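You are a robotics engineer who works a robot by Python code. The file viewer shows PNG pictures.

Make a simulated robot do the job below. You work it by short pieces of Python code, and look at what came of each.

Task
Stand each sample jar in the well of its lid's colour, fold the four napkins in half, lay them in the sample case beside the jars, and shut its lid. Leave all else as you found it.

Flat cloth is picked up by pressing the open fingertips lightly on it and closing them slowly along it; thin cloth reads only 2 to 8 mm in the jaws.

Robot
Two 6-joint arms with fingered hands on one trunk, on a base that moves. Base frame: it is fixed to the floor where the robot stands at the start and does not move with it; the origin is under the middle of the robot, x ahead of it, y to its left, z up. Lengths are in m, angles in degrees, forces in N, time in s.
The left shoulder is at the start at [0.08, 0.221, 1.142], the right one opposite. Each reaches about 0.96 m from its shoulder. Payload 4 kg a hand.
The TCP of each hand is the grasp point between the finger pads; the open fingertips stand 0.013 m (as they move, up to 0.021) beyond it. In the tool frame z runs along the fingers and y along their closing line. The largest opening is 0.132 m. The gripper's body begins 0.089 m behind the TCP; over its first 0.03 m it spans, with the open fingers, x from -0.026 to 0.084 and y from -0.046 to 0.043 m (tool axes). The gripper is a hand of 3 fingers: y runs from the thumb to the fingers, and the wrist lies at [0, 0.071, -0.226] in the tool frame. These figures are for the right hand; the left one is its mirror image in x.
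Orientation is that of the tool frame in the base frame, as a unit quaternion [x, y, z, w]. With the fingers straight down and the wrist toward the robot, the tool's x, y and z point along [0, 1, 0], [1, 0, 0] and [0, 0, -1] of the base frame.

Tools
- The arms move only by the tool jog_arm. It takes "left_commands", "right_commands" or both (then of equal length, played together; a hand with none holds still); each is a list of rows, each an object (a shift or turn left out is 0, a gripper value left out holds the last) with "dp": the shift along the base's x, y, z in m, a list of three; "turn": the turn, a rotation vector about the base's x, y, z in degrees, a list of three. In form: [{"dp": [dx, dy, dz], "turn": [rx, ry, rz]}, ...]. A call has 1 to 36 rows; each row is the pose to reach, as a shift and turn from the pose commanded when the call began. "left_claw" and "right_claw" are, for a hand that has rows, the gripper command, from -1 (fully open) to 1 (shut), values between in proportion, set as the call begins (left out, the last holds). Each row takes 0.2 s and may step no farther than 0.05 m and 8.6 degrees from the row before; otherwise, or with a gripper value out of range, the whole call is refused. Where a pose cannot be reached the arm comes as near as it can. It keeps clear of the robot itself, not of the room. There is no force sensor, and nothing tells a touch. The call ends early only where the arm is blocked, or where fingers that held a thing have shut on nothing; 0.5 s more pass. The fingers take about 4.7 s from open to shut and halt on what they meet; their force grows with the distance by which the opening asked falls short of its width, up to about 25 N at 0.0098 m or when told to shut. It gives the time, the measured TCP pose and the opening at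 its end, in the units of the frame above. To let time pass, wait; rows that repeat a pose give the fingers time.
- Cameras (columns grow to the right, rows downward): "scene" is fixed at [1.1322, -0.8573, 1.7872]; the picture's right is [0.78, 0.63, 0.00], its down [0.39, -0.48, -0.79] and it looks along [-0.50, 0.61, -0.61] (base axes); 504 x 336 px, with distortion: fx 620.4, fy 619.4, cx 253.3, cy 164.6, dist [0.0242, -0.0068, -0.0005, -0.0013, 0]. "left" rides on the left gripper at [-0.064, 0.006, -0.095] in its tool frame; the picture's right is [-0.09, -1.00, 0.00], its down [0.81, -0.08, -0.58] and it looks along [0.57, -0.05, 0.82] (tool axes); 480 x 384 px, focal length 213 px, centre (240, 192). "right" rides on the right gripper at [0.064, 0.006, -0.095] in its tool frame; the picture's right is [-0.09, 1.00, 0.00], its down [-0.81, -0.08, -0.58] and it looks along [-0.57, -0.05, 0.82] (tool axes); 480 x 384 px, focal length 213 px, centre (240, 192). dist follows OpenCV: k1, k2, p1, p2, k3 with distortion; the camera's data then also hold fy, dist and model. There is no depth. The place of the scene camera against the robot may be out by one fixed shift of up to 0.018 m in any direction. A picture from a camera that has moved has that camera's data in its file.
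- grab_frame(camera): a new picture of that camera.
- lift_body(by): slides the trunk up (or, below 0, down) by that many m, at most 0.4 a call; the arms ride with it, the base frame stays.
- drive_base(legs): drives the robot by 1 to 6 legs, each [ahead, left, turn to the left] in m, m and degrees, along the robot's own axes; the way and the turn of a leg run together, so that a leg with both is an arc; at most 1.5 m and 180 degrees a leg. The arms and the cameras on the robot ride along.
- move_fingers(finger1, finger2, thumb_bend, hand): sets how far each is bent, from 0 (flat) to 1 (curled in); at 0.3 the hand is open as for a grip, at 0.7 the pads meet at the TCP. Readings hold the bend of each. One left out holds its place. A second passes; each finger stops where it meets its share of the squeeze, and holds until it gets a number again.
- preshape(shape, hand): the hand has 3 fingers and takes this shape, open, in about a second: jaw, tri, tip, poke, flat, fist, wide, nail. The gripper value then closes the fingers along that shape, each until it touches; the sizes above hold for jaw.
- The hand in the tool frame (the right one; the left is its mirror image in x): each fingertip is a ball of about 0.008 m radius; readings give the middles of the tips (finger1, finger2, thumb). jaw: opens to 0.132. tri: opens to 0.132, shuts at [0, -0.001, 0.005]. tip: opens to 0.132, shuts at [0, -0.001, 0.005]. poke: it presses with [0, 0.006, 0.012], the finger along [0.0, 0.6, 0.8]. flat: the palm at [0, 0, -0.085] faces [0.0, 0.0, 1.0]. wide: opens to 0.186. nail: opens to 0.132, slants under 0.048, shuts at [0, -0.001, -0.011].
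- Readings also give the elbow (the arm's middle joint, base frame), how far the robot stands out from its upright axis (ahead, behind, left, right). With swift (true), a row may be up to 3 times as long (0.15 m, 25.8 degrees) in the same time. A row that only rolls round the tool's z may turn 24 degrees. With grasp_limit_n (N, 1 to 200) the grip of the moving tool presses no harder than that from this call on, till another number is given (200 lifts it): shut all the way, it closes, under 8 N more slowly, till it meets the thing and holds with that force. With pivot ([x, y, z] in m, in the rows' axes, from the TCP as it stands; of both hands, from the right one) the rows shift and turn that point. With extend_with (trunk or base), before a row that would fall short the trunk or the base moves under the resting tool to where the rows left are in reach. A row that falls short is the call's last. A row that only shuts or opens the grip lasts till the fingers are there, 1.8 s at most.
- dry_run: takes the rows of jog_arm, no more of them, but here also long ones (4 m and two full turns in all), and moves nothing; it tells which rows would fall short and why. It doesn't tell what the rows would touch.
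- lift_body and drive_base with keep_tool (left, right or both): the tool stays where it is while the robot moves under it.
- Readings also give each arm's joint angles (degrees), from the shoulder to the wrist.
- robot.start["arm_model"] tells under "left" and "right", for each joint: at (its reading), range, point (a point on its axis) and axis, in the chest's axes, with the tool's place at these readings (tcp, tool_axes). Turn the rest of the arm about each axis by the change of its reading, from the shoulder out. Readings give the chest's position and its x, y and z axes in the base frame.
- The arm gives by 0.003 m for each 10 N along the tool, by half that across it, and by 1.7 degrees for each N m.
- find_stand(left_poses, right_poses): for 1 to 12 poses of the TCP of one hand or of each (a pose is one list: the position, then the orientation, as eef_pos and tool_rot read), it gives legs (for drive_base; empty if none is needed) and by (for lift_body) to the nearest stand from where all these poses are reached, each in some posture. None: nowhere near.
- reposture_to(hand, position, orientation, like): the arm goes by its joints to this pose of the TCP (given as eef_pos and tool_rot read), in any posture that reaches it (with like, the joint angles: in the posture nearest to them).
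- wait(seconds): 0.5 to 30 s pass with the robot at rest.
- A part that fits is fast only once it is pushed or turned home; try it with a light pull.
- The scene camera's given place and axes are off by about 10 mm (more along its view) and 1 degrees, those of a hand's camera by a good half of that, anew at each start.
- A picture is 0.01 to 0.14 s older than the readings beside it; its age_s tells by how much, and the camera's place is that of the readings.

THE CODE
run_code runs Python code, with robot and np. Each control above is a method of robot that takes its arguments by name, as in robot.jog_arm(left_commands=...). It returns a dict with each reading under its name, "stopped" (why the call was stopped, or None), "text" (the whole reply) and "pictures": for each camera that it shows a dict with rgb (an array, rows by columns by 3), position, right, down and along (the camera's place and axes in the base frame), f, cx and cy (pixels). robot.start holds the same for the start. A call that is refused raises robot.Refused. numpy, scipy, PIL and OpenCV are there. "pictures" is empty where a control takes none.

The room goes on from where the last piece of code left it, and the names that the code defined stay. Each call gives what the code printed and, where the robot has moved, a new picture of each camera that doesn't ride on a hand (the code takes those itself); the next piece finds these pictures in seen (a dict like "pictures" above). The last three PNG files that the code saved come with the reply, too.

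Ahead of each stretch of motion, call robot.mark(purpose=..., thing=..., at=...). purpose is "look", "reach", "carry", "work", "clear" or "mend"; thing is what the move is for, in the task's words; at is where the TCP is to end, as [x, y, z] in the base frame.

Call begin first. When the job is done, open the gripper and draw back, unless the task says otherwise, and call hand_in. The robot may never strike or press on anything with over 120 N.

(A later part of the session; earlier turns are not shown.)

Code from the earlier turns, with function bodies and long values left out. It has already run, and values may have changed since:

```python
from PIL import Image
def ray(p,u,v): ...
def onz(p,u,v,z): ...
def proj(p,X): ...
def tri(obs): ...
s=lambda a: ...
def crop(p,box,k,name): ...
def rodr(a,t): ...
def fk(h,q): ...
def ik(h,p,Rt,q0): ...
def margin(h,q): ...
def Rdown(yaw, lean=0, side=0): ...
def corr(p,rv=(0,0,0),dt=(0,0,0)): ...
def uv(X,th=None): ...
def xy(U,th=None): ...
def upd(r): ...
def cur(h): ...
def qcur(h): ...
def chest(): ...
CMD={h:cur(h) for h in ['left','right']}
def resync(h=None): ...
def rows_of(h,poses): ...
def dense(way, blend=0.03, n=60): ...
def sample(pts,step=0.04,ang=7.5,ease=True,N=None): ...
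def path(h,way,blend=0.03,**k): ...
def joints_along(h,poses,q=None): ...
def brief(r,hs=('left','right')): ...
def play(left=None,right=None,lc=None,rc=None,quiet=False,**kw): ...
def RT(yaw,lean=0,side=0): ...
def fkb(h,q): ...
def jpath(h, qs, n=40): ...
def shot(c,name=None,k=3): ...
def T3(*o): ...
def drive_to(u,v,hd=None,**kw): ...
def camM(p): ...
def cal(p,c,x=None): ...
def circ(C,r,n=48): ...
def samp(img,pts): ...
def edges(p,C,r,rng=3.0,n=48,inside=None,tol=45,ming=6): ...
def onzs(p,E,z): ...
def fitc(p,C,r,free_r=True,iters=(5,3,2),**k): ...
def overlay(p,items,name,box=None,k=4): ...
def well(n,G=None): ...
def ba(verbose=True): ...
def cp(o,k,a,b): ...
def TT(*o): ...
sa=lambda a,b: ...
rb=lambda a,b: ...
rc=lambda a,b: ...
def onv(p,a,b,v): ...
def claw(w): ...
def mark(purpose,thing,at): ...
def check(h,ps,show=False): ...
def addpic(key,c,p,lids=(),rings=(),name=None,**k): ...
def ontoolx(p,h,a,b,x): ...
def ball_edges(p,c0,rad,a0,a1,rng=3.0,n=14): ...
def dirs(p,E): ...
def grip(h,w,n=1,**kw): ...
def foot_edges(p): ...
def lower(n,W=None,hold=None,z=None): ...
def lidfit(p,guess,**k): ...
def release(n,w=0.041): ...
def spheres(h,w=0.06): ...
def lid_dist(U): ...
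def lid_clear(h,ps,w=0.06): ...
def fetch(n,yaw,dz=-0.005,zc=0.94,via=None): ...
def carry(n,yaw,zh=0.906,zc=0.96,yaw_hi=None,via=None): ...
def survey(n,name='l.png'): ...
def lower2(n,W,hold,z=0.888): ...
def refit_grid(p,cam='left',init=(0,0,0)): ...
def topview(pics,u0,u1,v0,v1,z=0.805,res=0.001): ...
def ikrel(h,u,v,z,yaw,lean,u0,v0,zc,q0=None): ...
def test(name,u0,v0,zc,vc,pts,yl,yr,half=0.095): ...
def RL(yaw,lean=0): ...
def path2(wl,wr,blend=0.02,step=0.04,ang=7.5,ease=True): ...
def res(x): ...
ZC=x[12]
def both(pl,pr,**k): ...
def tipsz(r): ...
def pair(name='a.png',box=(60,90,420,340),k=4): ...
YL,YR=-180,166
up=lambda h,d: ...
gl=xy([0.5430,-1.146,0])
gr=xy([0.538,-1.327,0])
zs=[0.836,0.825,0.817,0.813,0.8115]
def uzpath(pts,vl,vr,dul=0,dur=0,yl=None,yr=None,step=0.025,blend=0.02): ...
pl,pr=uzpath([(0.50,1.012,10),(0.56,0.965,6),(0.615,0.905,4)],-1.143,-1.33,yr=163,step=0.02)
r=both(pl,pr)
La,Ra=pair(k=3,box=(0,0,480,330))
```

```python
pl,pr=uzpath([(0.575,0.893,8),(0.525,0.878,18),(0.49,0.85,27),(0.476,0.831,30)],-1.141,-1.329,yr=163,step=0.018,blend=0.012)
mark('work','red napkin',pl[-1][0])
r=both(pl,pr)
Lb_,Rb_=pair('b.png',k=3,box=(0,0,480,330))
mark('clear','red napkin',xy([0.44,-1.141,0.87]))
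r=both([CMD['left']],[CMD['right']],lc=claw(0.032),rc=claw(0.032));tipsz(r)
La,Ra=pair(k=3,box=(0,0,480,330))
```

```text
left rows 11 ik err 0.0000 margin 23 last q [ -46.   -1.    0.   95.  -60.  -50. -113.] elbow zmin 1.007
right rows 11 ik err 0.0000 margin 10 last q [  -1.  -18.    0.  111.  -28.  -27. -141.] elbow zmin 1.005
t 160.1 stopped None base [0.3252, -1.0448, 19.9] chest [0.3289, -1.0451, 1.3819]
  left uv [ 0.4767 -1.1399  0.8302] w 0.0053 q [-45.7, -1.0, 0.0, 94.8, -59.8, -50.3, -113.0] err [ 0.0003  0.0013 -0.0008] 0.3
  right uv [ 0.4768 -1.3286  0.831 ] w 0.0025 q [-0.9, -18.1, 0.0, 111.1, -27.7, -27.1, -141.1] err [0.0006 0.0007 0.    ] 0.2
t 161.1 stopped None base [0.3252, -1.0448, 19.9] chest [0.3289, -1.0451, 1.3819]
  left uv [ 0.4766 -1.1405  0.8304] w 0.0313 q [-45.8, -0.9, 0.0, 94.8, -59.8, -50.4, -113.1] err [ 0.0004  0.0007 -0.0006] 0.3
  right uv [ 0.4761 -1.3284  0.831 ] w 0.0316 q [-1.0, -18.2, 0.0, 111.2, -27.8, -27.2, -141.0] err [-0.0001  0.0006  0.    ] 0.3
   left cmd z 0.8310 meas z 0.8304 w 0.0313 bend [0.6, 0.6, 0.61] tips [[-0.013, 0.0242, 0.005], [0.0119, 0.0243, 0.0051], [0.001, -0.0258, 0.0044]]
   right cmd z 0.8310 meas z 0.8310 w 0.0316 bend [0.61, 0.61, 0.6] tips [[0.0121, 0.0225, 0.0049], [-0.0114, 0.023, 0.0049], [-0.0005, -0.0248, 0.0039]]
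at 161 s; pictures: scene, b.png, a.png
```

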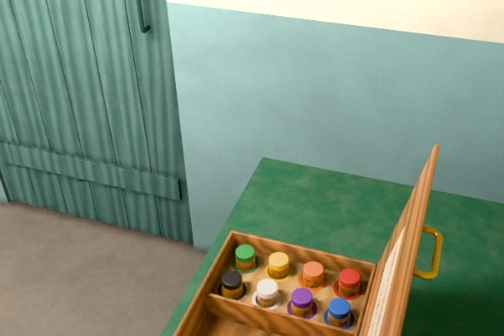

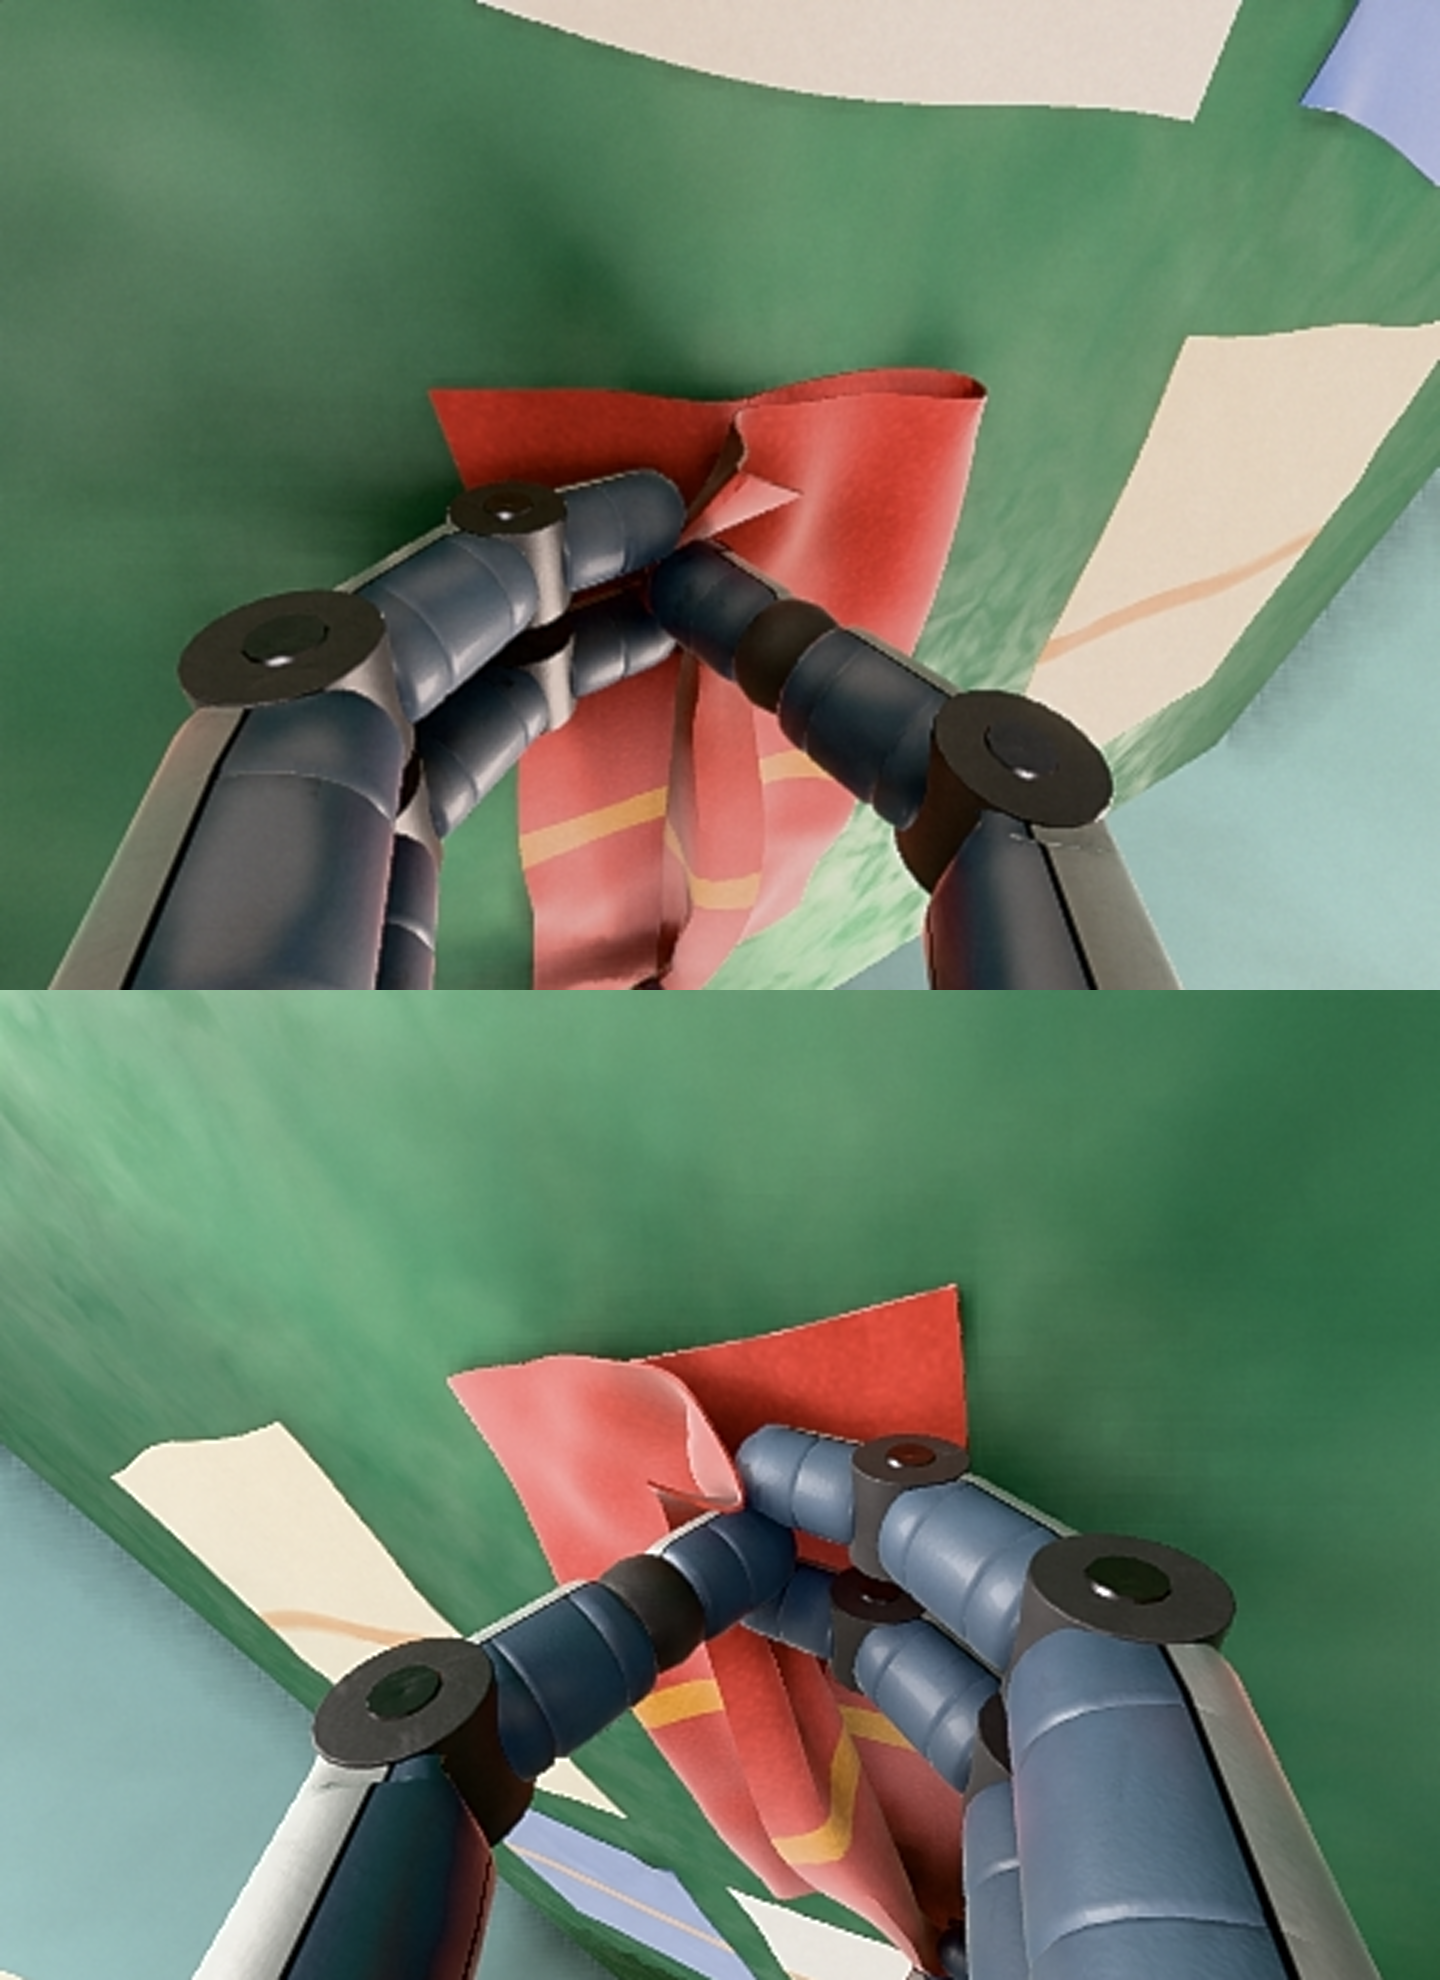

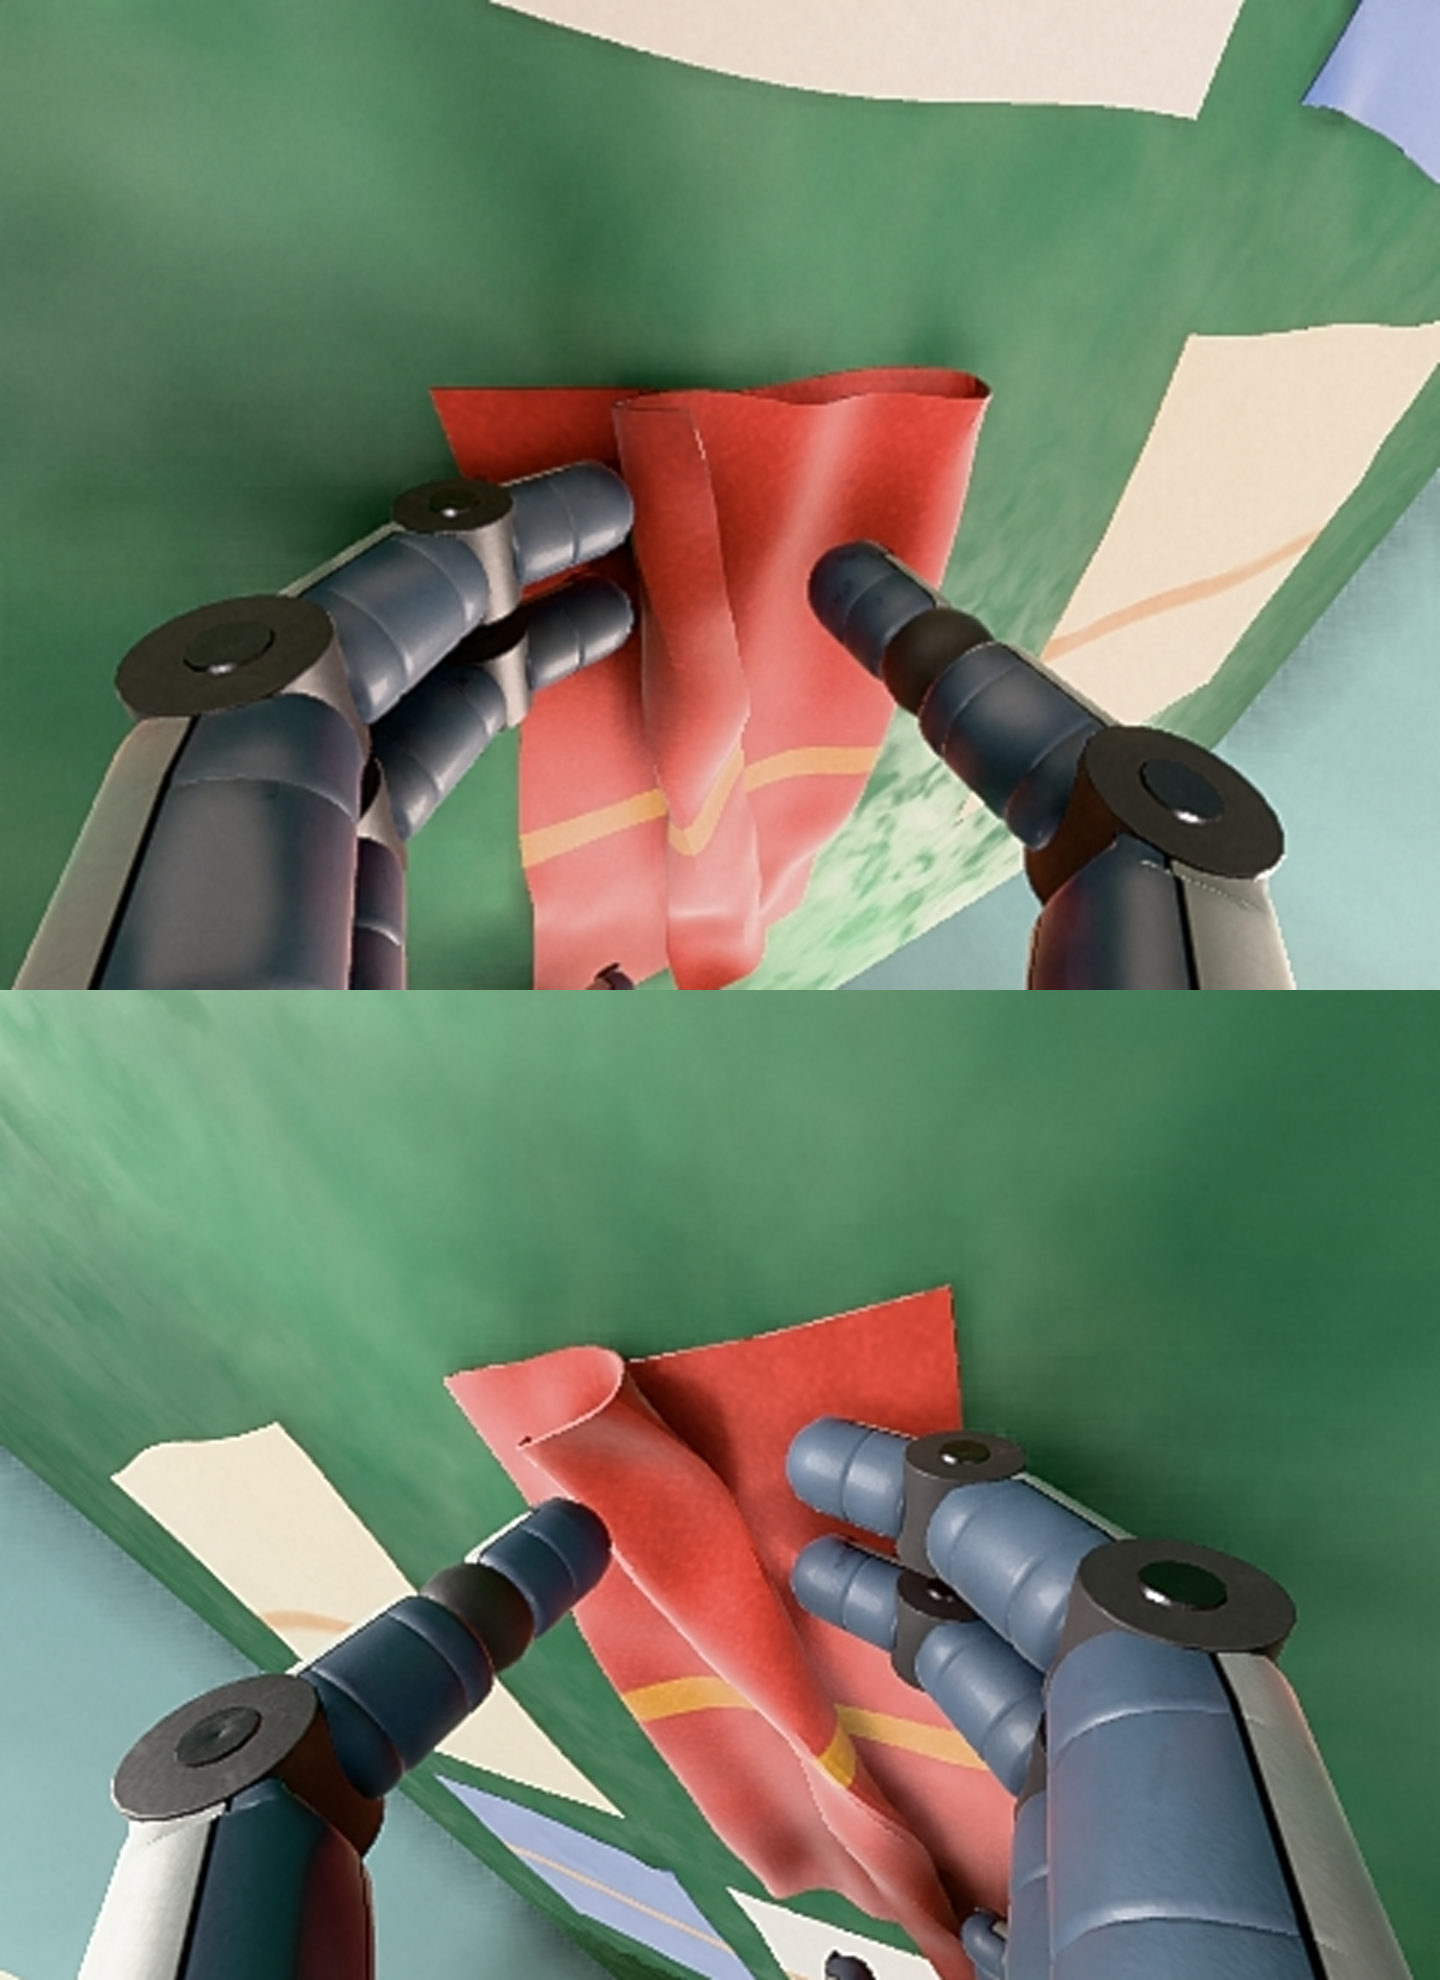

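```python
pl,pr=uzpath([(0.468,0.855,24),(0.50,0.885,10),(0.545,0.885,0)],[-1.141,-1.15,-1.16],[-1.329,-1.32,-1.305],yr=165,step=0.025,blend=0.012)
mark('mend','red napkin',pl[-1][0])
r=both(pl,pr)
La,Ra=pair(k=3,box=(0,0,480,330))
def tv(u0,u1,v0,v1,name='b.png',res=0.0005,z=None): Image.fromarray(topview([cal(La,'left'),cal(Ra,'right')],u0,u1,v0,v1,ZC if z is None else z,res)).save(name)
tv(0.36,0.68,-1.42,-1.05)
```

```text
left rows 7 ik err 0.0000 margin 26 last q [ -34.   23.    0.   82.  -22.  -72. -146.] elbow zmin 1.007
right rows 7 ik err 0.0000 margin 10 last q [  -3.   10.    0.  101.  -13.  -73. -162.] elbow zmin 1.005
t 163.2 stopped None base [0.3251, -1.0448, 19.9] chest [0.3304, -1.0449, 1.3819]
  left uv [ 0.5456 -1.1593  0.8842] w 0.0313 q [-33.9, 23.1, 0.0, 83.1, -21.9, -72.5, -146.3] err [ 0.0003  0.0008 -0.0008] 0.2
  right uv [ 0.5445 -1.3049  0.8853] w 0.0322 q [-3.3, 9.8, 0.0, 102.2, -12.7, -73.8, -161.6] err [-0.0005 -0.0001  0.0003] 0.3
at 163 s; pictures: scene, a.png, b.png
```

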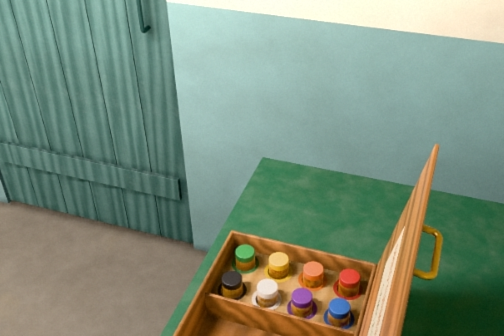

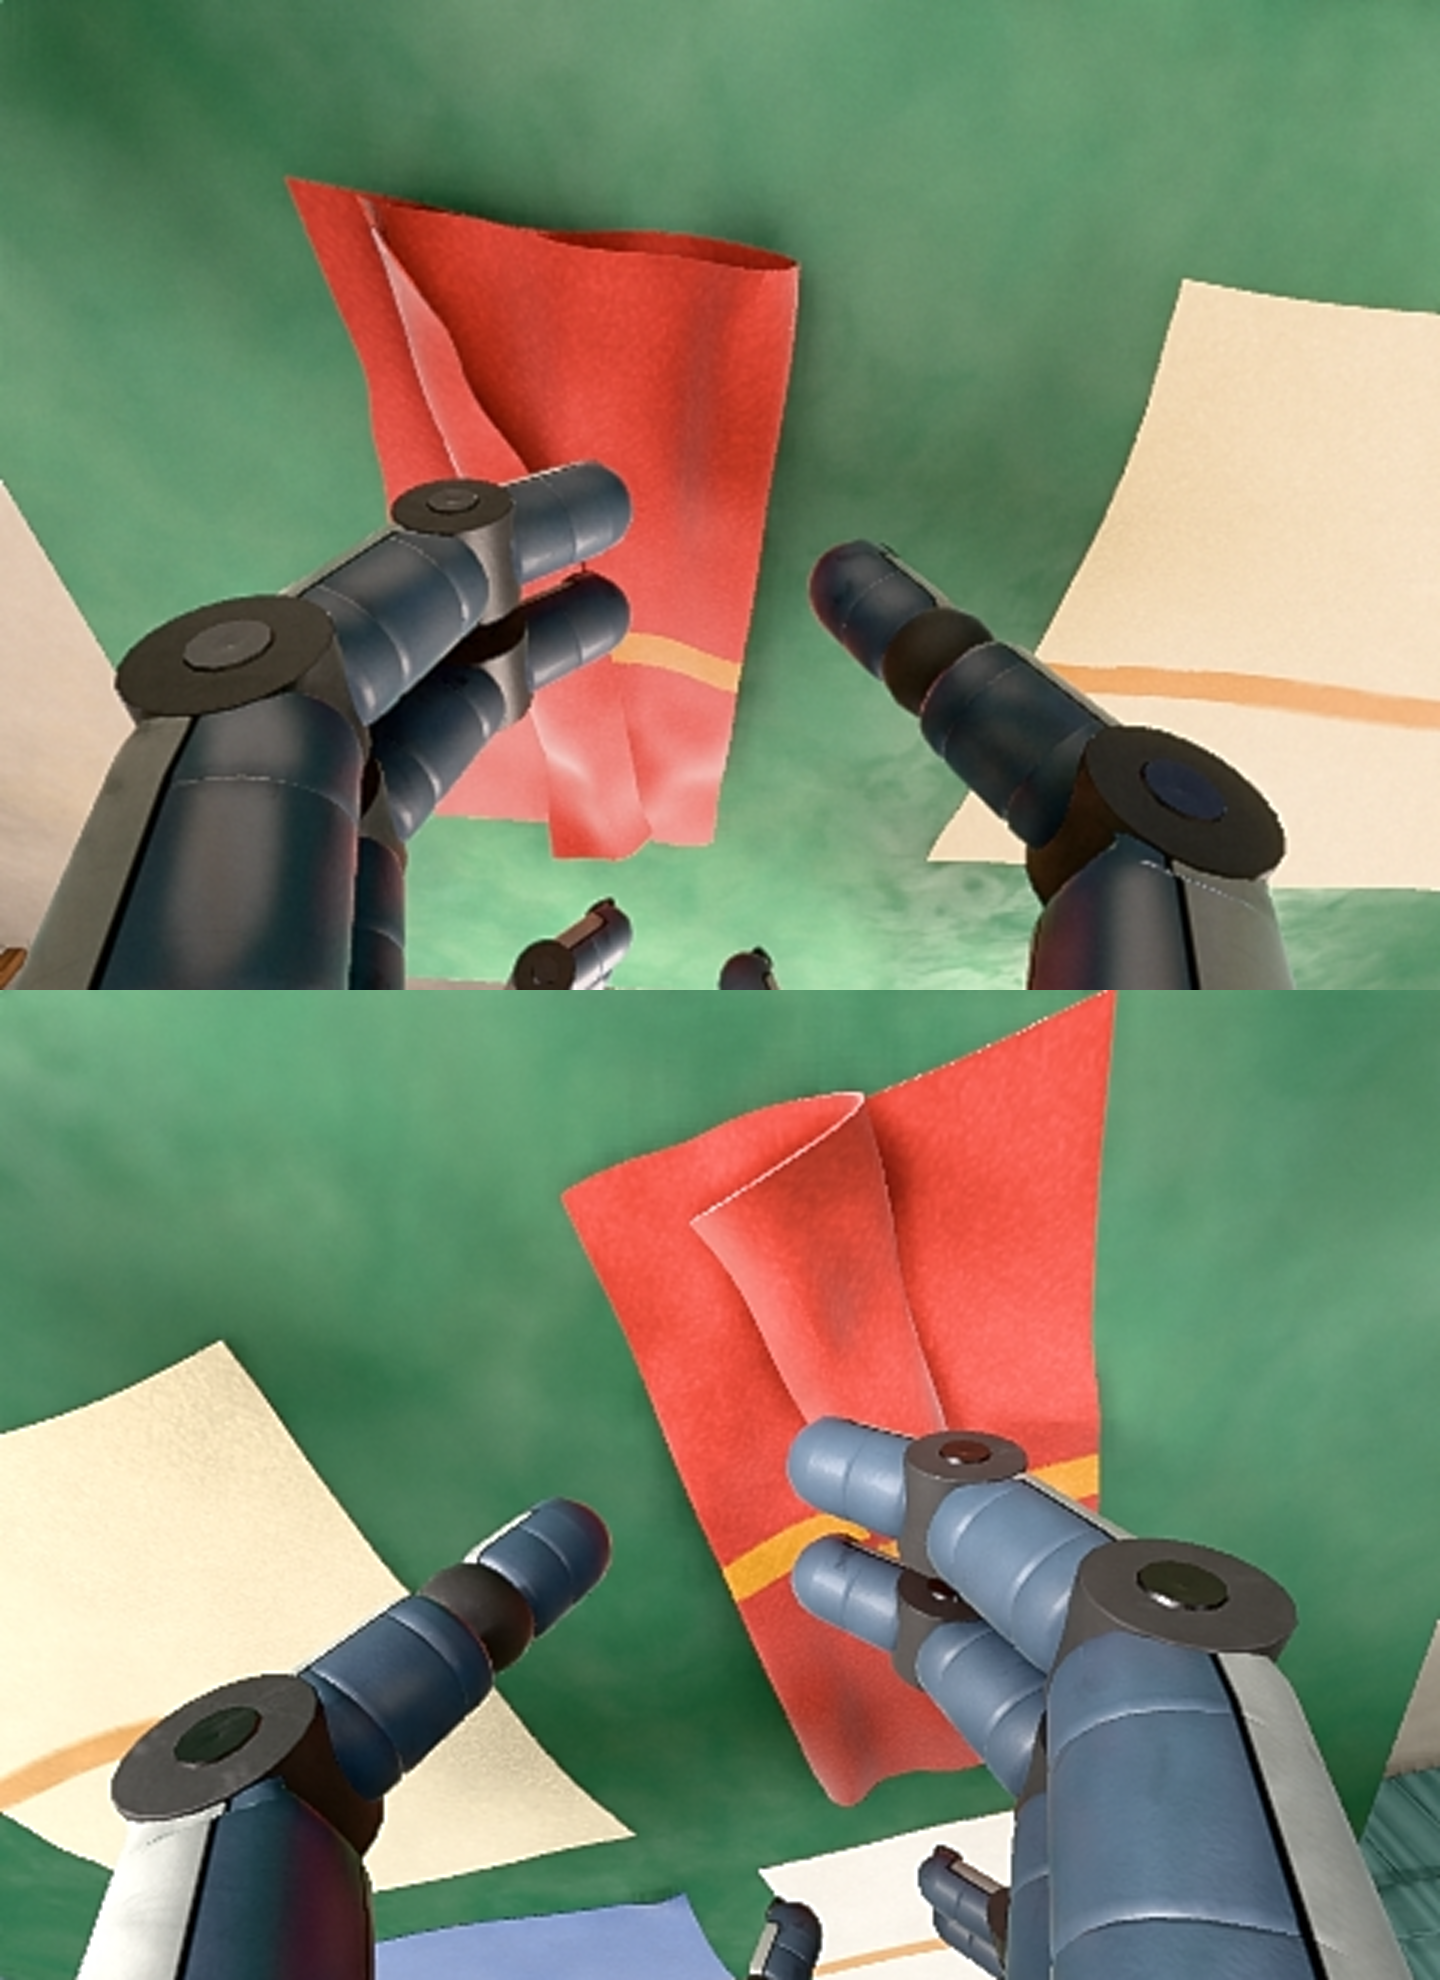

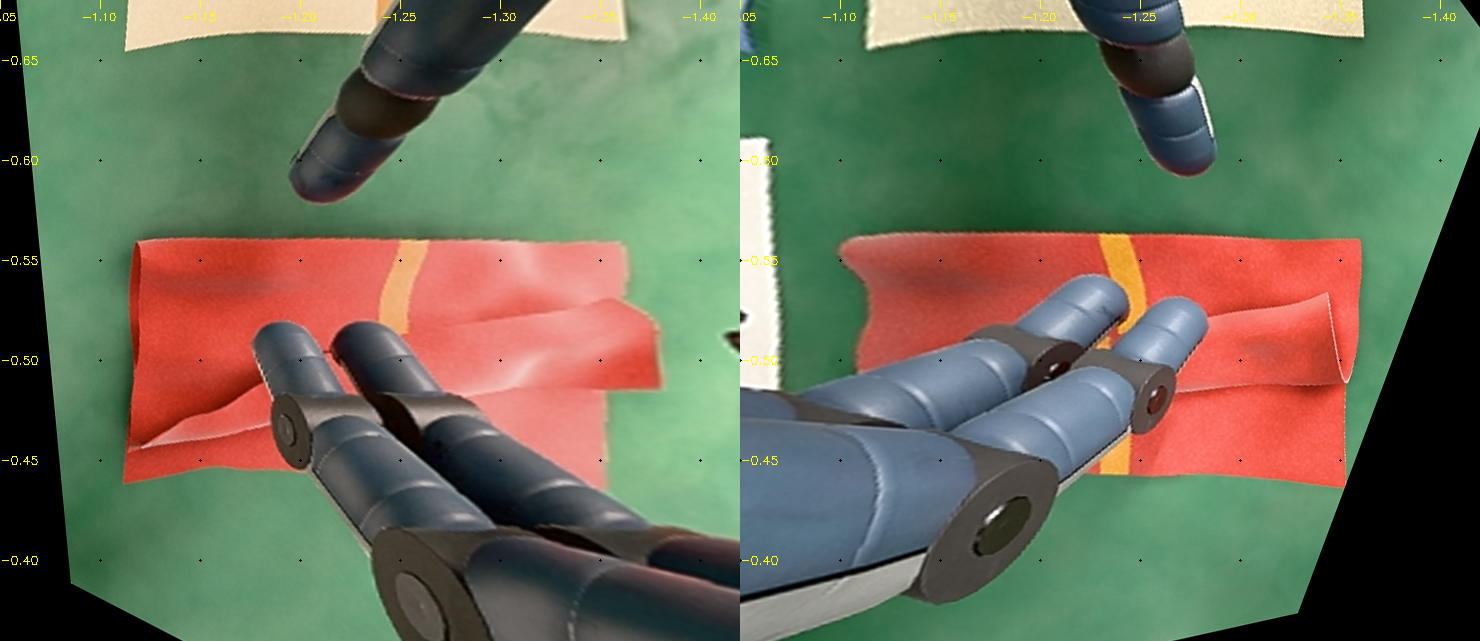

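```python
YL,YR=-180,166
gl=xy([0.5605-0.006,-1.160,0]);gr=xy([0.5605-0.004,-1.309,0])
zs=[0.868,0.848,0.83,0.819,0.814,0.8118]
mark('mend','red napkin',gl+[0,0,0.812])
r=both([(gl+[0,0,z],RL(YL)) for z in zs],[(gr+[0,0,z],RL(YR)) for z in zs],lc=claw(0.026),rc=claw(0.026));tipsz(r)
Lb_,Rb_=pair('b.png',k=3,box=(100,90,380,260))
r=both([CMD['left']],[CMD['right']],lc=1,rc=1);tipsz(r)
La,Ra=pair(k=3,box=(60,60,420,384))
```

```text
t 165.1 stopped None base [0.3251, -1.0448, 19.9] chest [0.3284, -1.0451, 1.3821]
  left uv [ 0.5547 -1.1596  0.8146] w 0.027 q [-33.3, 23.9, 0.0, 70.2, -23.5, -61.0, -141.8] err [0.0001 0.0005 0.0028] 0.2
  right uv [ 0.5563 -1.309   0.8151] w 0.0264 q [-2.4, 9.9, 0.0, 90.1, -12.4, -61.7, -160.7] err [-0.0002 -0.      0.0033] 0.3
   left cmd z 0.8118 meas z 0.8146 w 0.027 bend [0.63, 0.63, 0.62] tips [[-0.0115, 0.0199, 0.0048], [0.0123, 0.0198, 0.0047], [0.0001, -0.0227, 0.0045]]
   right cmd z 0.8118 meas z 0.8151 w 0.0264 bend [0.63, 0.62, 0.62] tips [[0.0118, 0.0203, 0.0046], [-0.0117, 0.0213, 0.0051], [-0.0007, -0.0214, 0.0044]]
t 167.5 stopped None base [0.3252, -1.0448, 19.9] chest [0.3292, -1.045, 1.3818]
  left uv [ 0.5553 -1.1599  0.813 ] w 0.0 q [-33.3, 23.7, 0.0, 70.2, -23.6, -60.7, -141.6] err [0.0007 0.0004 0.0012] 0.2
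  right uv [ 0.5556 -1.3088  0.8135] w 0.0 q [-2.4, 9.8, 0.0, 90.1, -12.4, -61.6, -160.7] err [-0.0009 -0.0001  0.0017] 0.3
   left cmd z 0.8118 meas z 0.8130 w 0.0 bend [0.73, 0.73, 0.73] tips [[-0.0123, 0.0014, 0.0032], [0.0116, 0.001, 0.0024], [0.0006, -0.0035, 0.0016]]
   right cmd z 0.8118 meas z 0.8135 w 0.0 bend [0.71, 0.71, 0.72] tips [[0.0116, 0.0079, 0.003], [-0.0121, 0.0067, 0.0041], [-0.0001, 0.0031, 0.0002]]
at 167 s; pictures: scene, b.png, a.png
```

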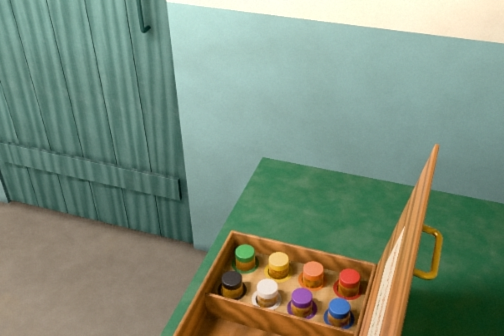

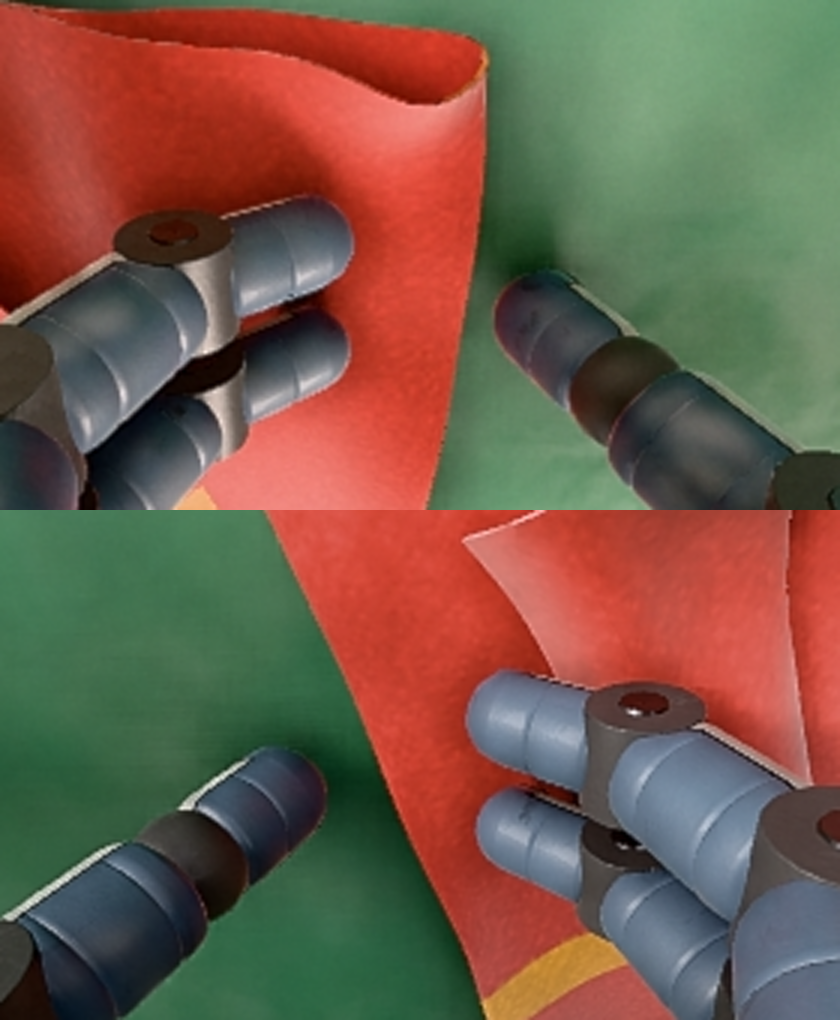

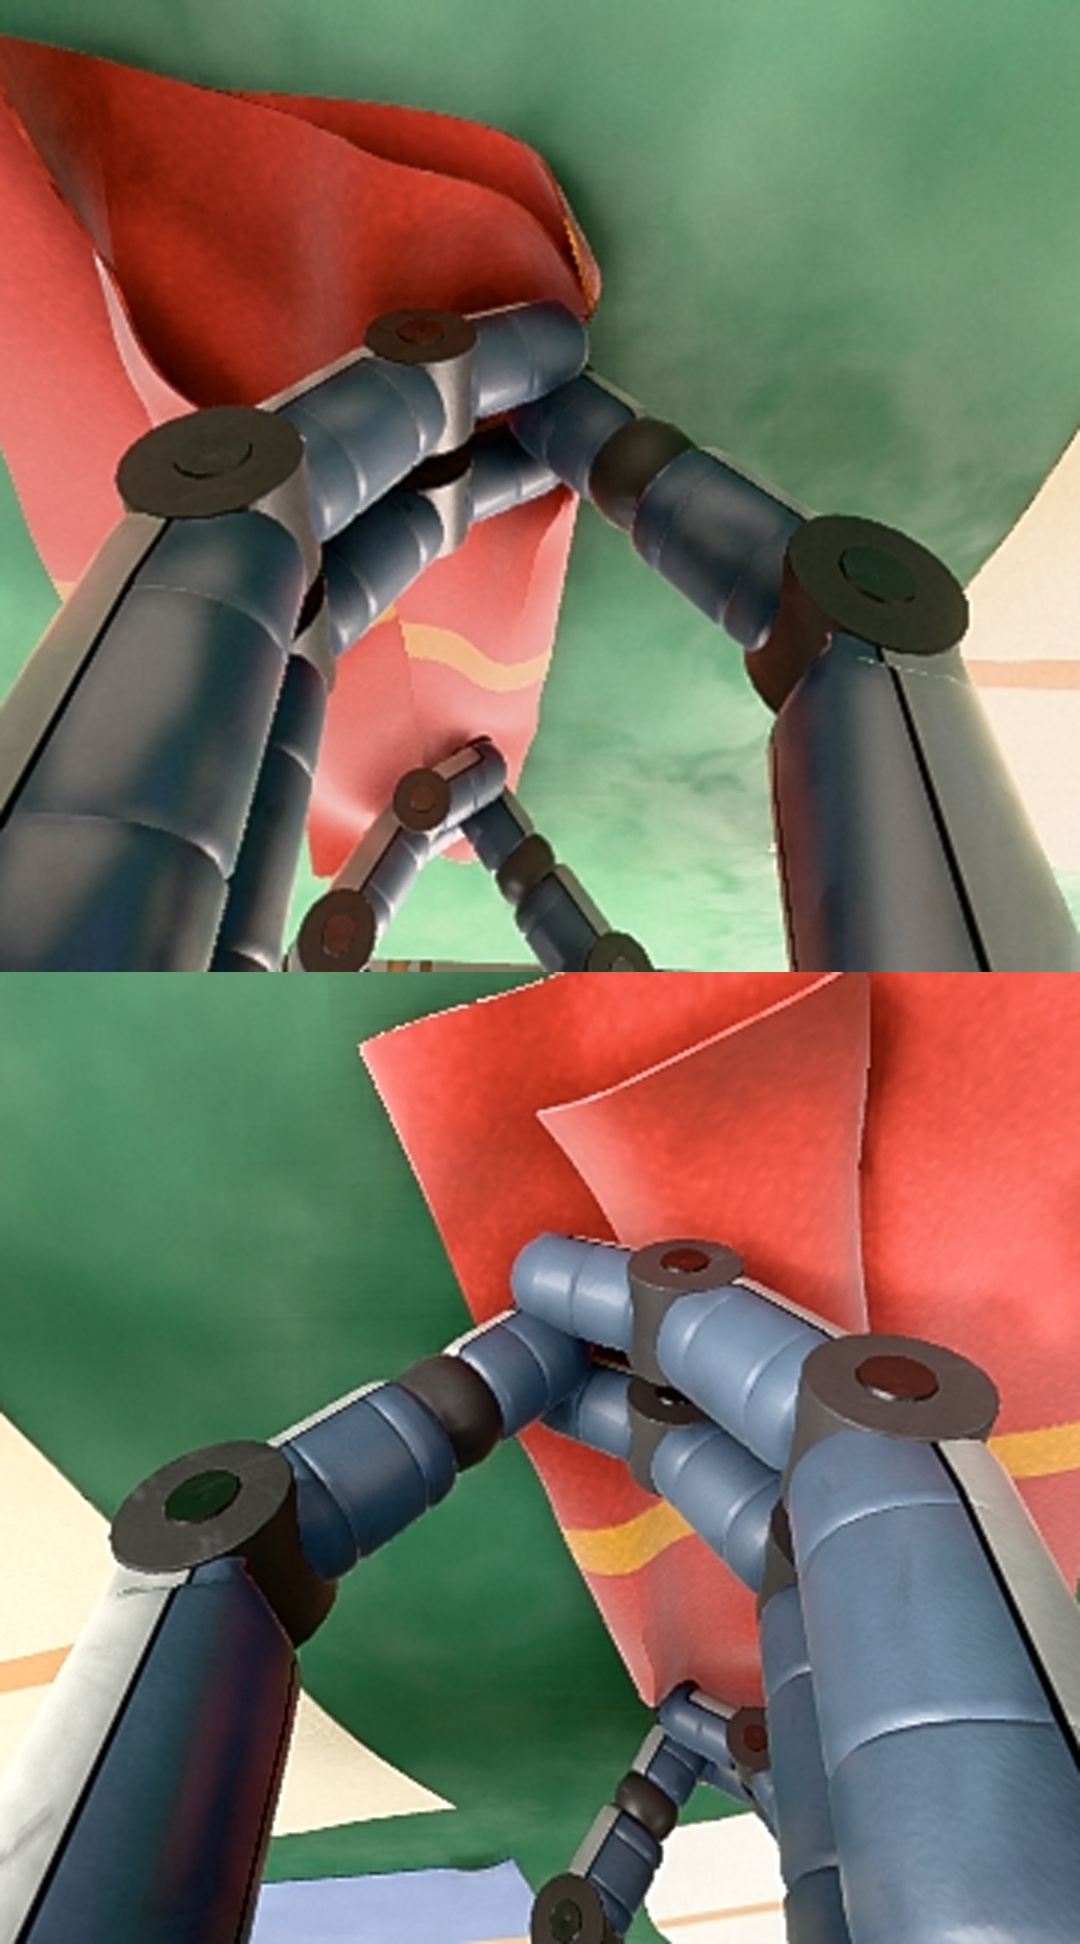

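```python
zs=[0.82,0.831,0.838]
r=both([(gl+[0,0,z],RL(YL)) for z in zs],[(gr+[0,0,z],RL(YR)) for z in zs]);tipsz(r)
La,Ra=pair(k=3,box=(60,40,420,384));tv(0.36,0.68,-1.42,-1.05)
```

```text
t 168.6 stopped None base [0.3252, -1.0448, 19.9] chest [0.3311, -1.0448, 1.3819]
  left uv [ 0.5554 -1.1593  0.8374] w 0.0 q [-33.3, 23.6, 0.0, 74.6, -22.7, -64.8, -143.6] err [ 0.0006  0.001  -0.0006] 0.2
  right uv [ 0.557 -1.309  0.838] w 0.0 q [-2.5, 10.1, 0.0, 93.9, -12.1, -65.5, -161.6] err [0.0005 0.0002 0.    ] 0.3
   left cmd z 0.8380 meas z 0.8374 w 0.0 bend [0.73, 0.73, 0.73] tips [[-0.0123, 0.0014, 0.0032], [0.0116, 0.001, 0.0024], [0.0006, -0.0035, 0.0016]]
   right cmd z 0.8380 meas z 0.8380 w 0.0 bend [0.7, 0.7, 0.71] tips [[0.0125, 0.0087, 0.0049], [-0.0121, 0.0067, 0.0041], [0.0006, -0.0004, 0.0007]]
at 169 s; pictures: scene, b.png
```

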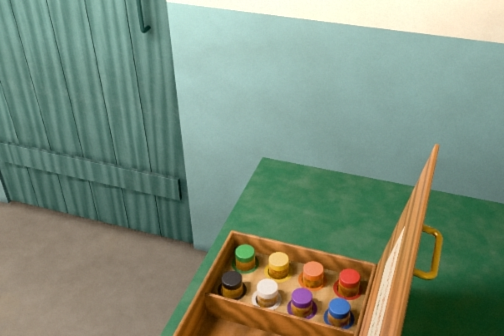

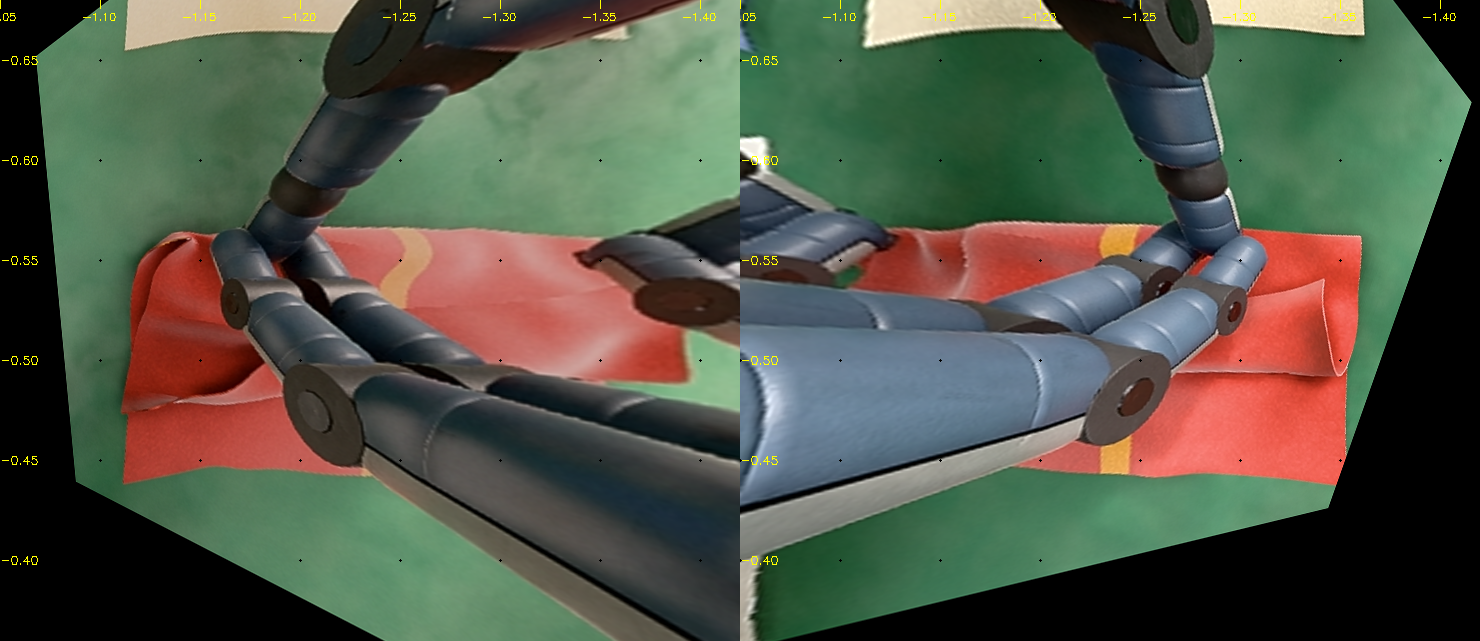

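View /workdir/runs/start0/a.png

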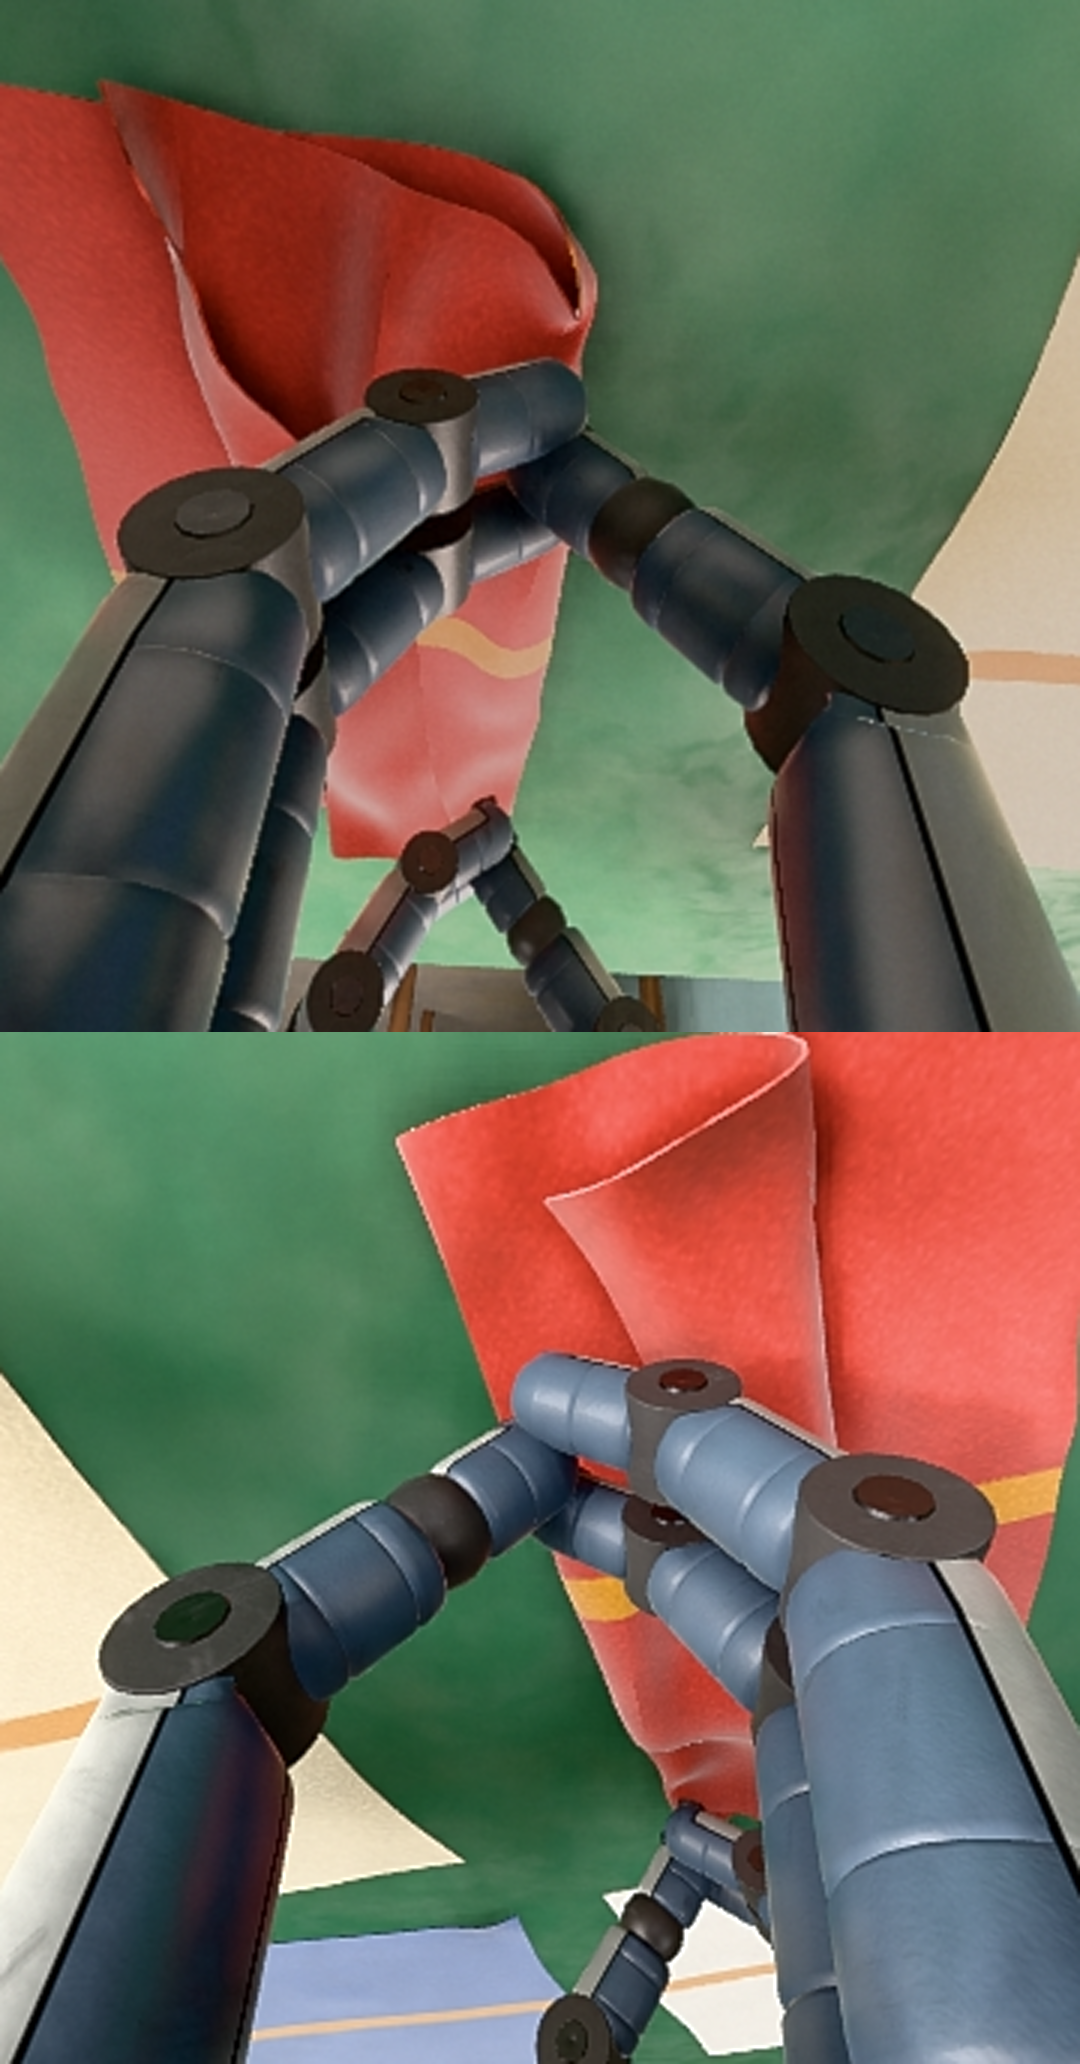

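```python
pl_=cal(La,'left');pr_=cal(Ra,'right');o=(60,40)
cR=cp(o,3,546,1200-1032);bR=cp(o,3,806,1045-1032);fR=cp(o,3,397,1140-1032)
for z in [0.81,0.815,0.82,0.825,0.83]:
    X=onz(pr_,*cR,z);B=onz(pr_,*bR,z)
    print(z,uv(X),(proj(pl_,X)[0]-o+.5)*3,'| bend',uv(B),(proj(pl_,B)[0]-o+.5)*3)
crop(La,(150,250,260,345),12,'a.png');crop(Ra,(160,10,380,200),6,'b.png')
```

```text
0.81 [ 0.5401 -1.3428  0.81  ] [455.8002 817.6585] | bend [ 0.4941 -1.3505  0.81  ] [333.4402 820.7167]
0.815 [ 0.5398 -1.3438  0.815 ] [453.3907 832.867 ] | bend [ 0.4957 -1.3511  0.815 ] [334.2319 835.7079]
0.82 [ 0.5396 -1.3447  0.82  ] [450.9063 848.5485] | bend [ 0.4974 -1.3517  0.82  ] [335.0487 851.1732]
0.825 [ 0.5393 -1.3456  0.825 ] [448.3433 864.7255] | bend [ 0.499  -1.3524  0.825 ] [335.8917 867.1352]
0.83 [ 0.5391 -1.3466  0.83  ] [445.6981 881.4218] | bend [ 0.5006 -1.353   0.83  ] [336.7623 883.6183]
at 169 s; pictures: a.png, b.png
```

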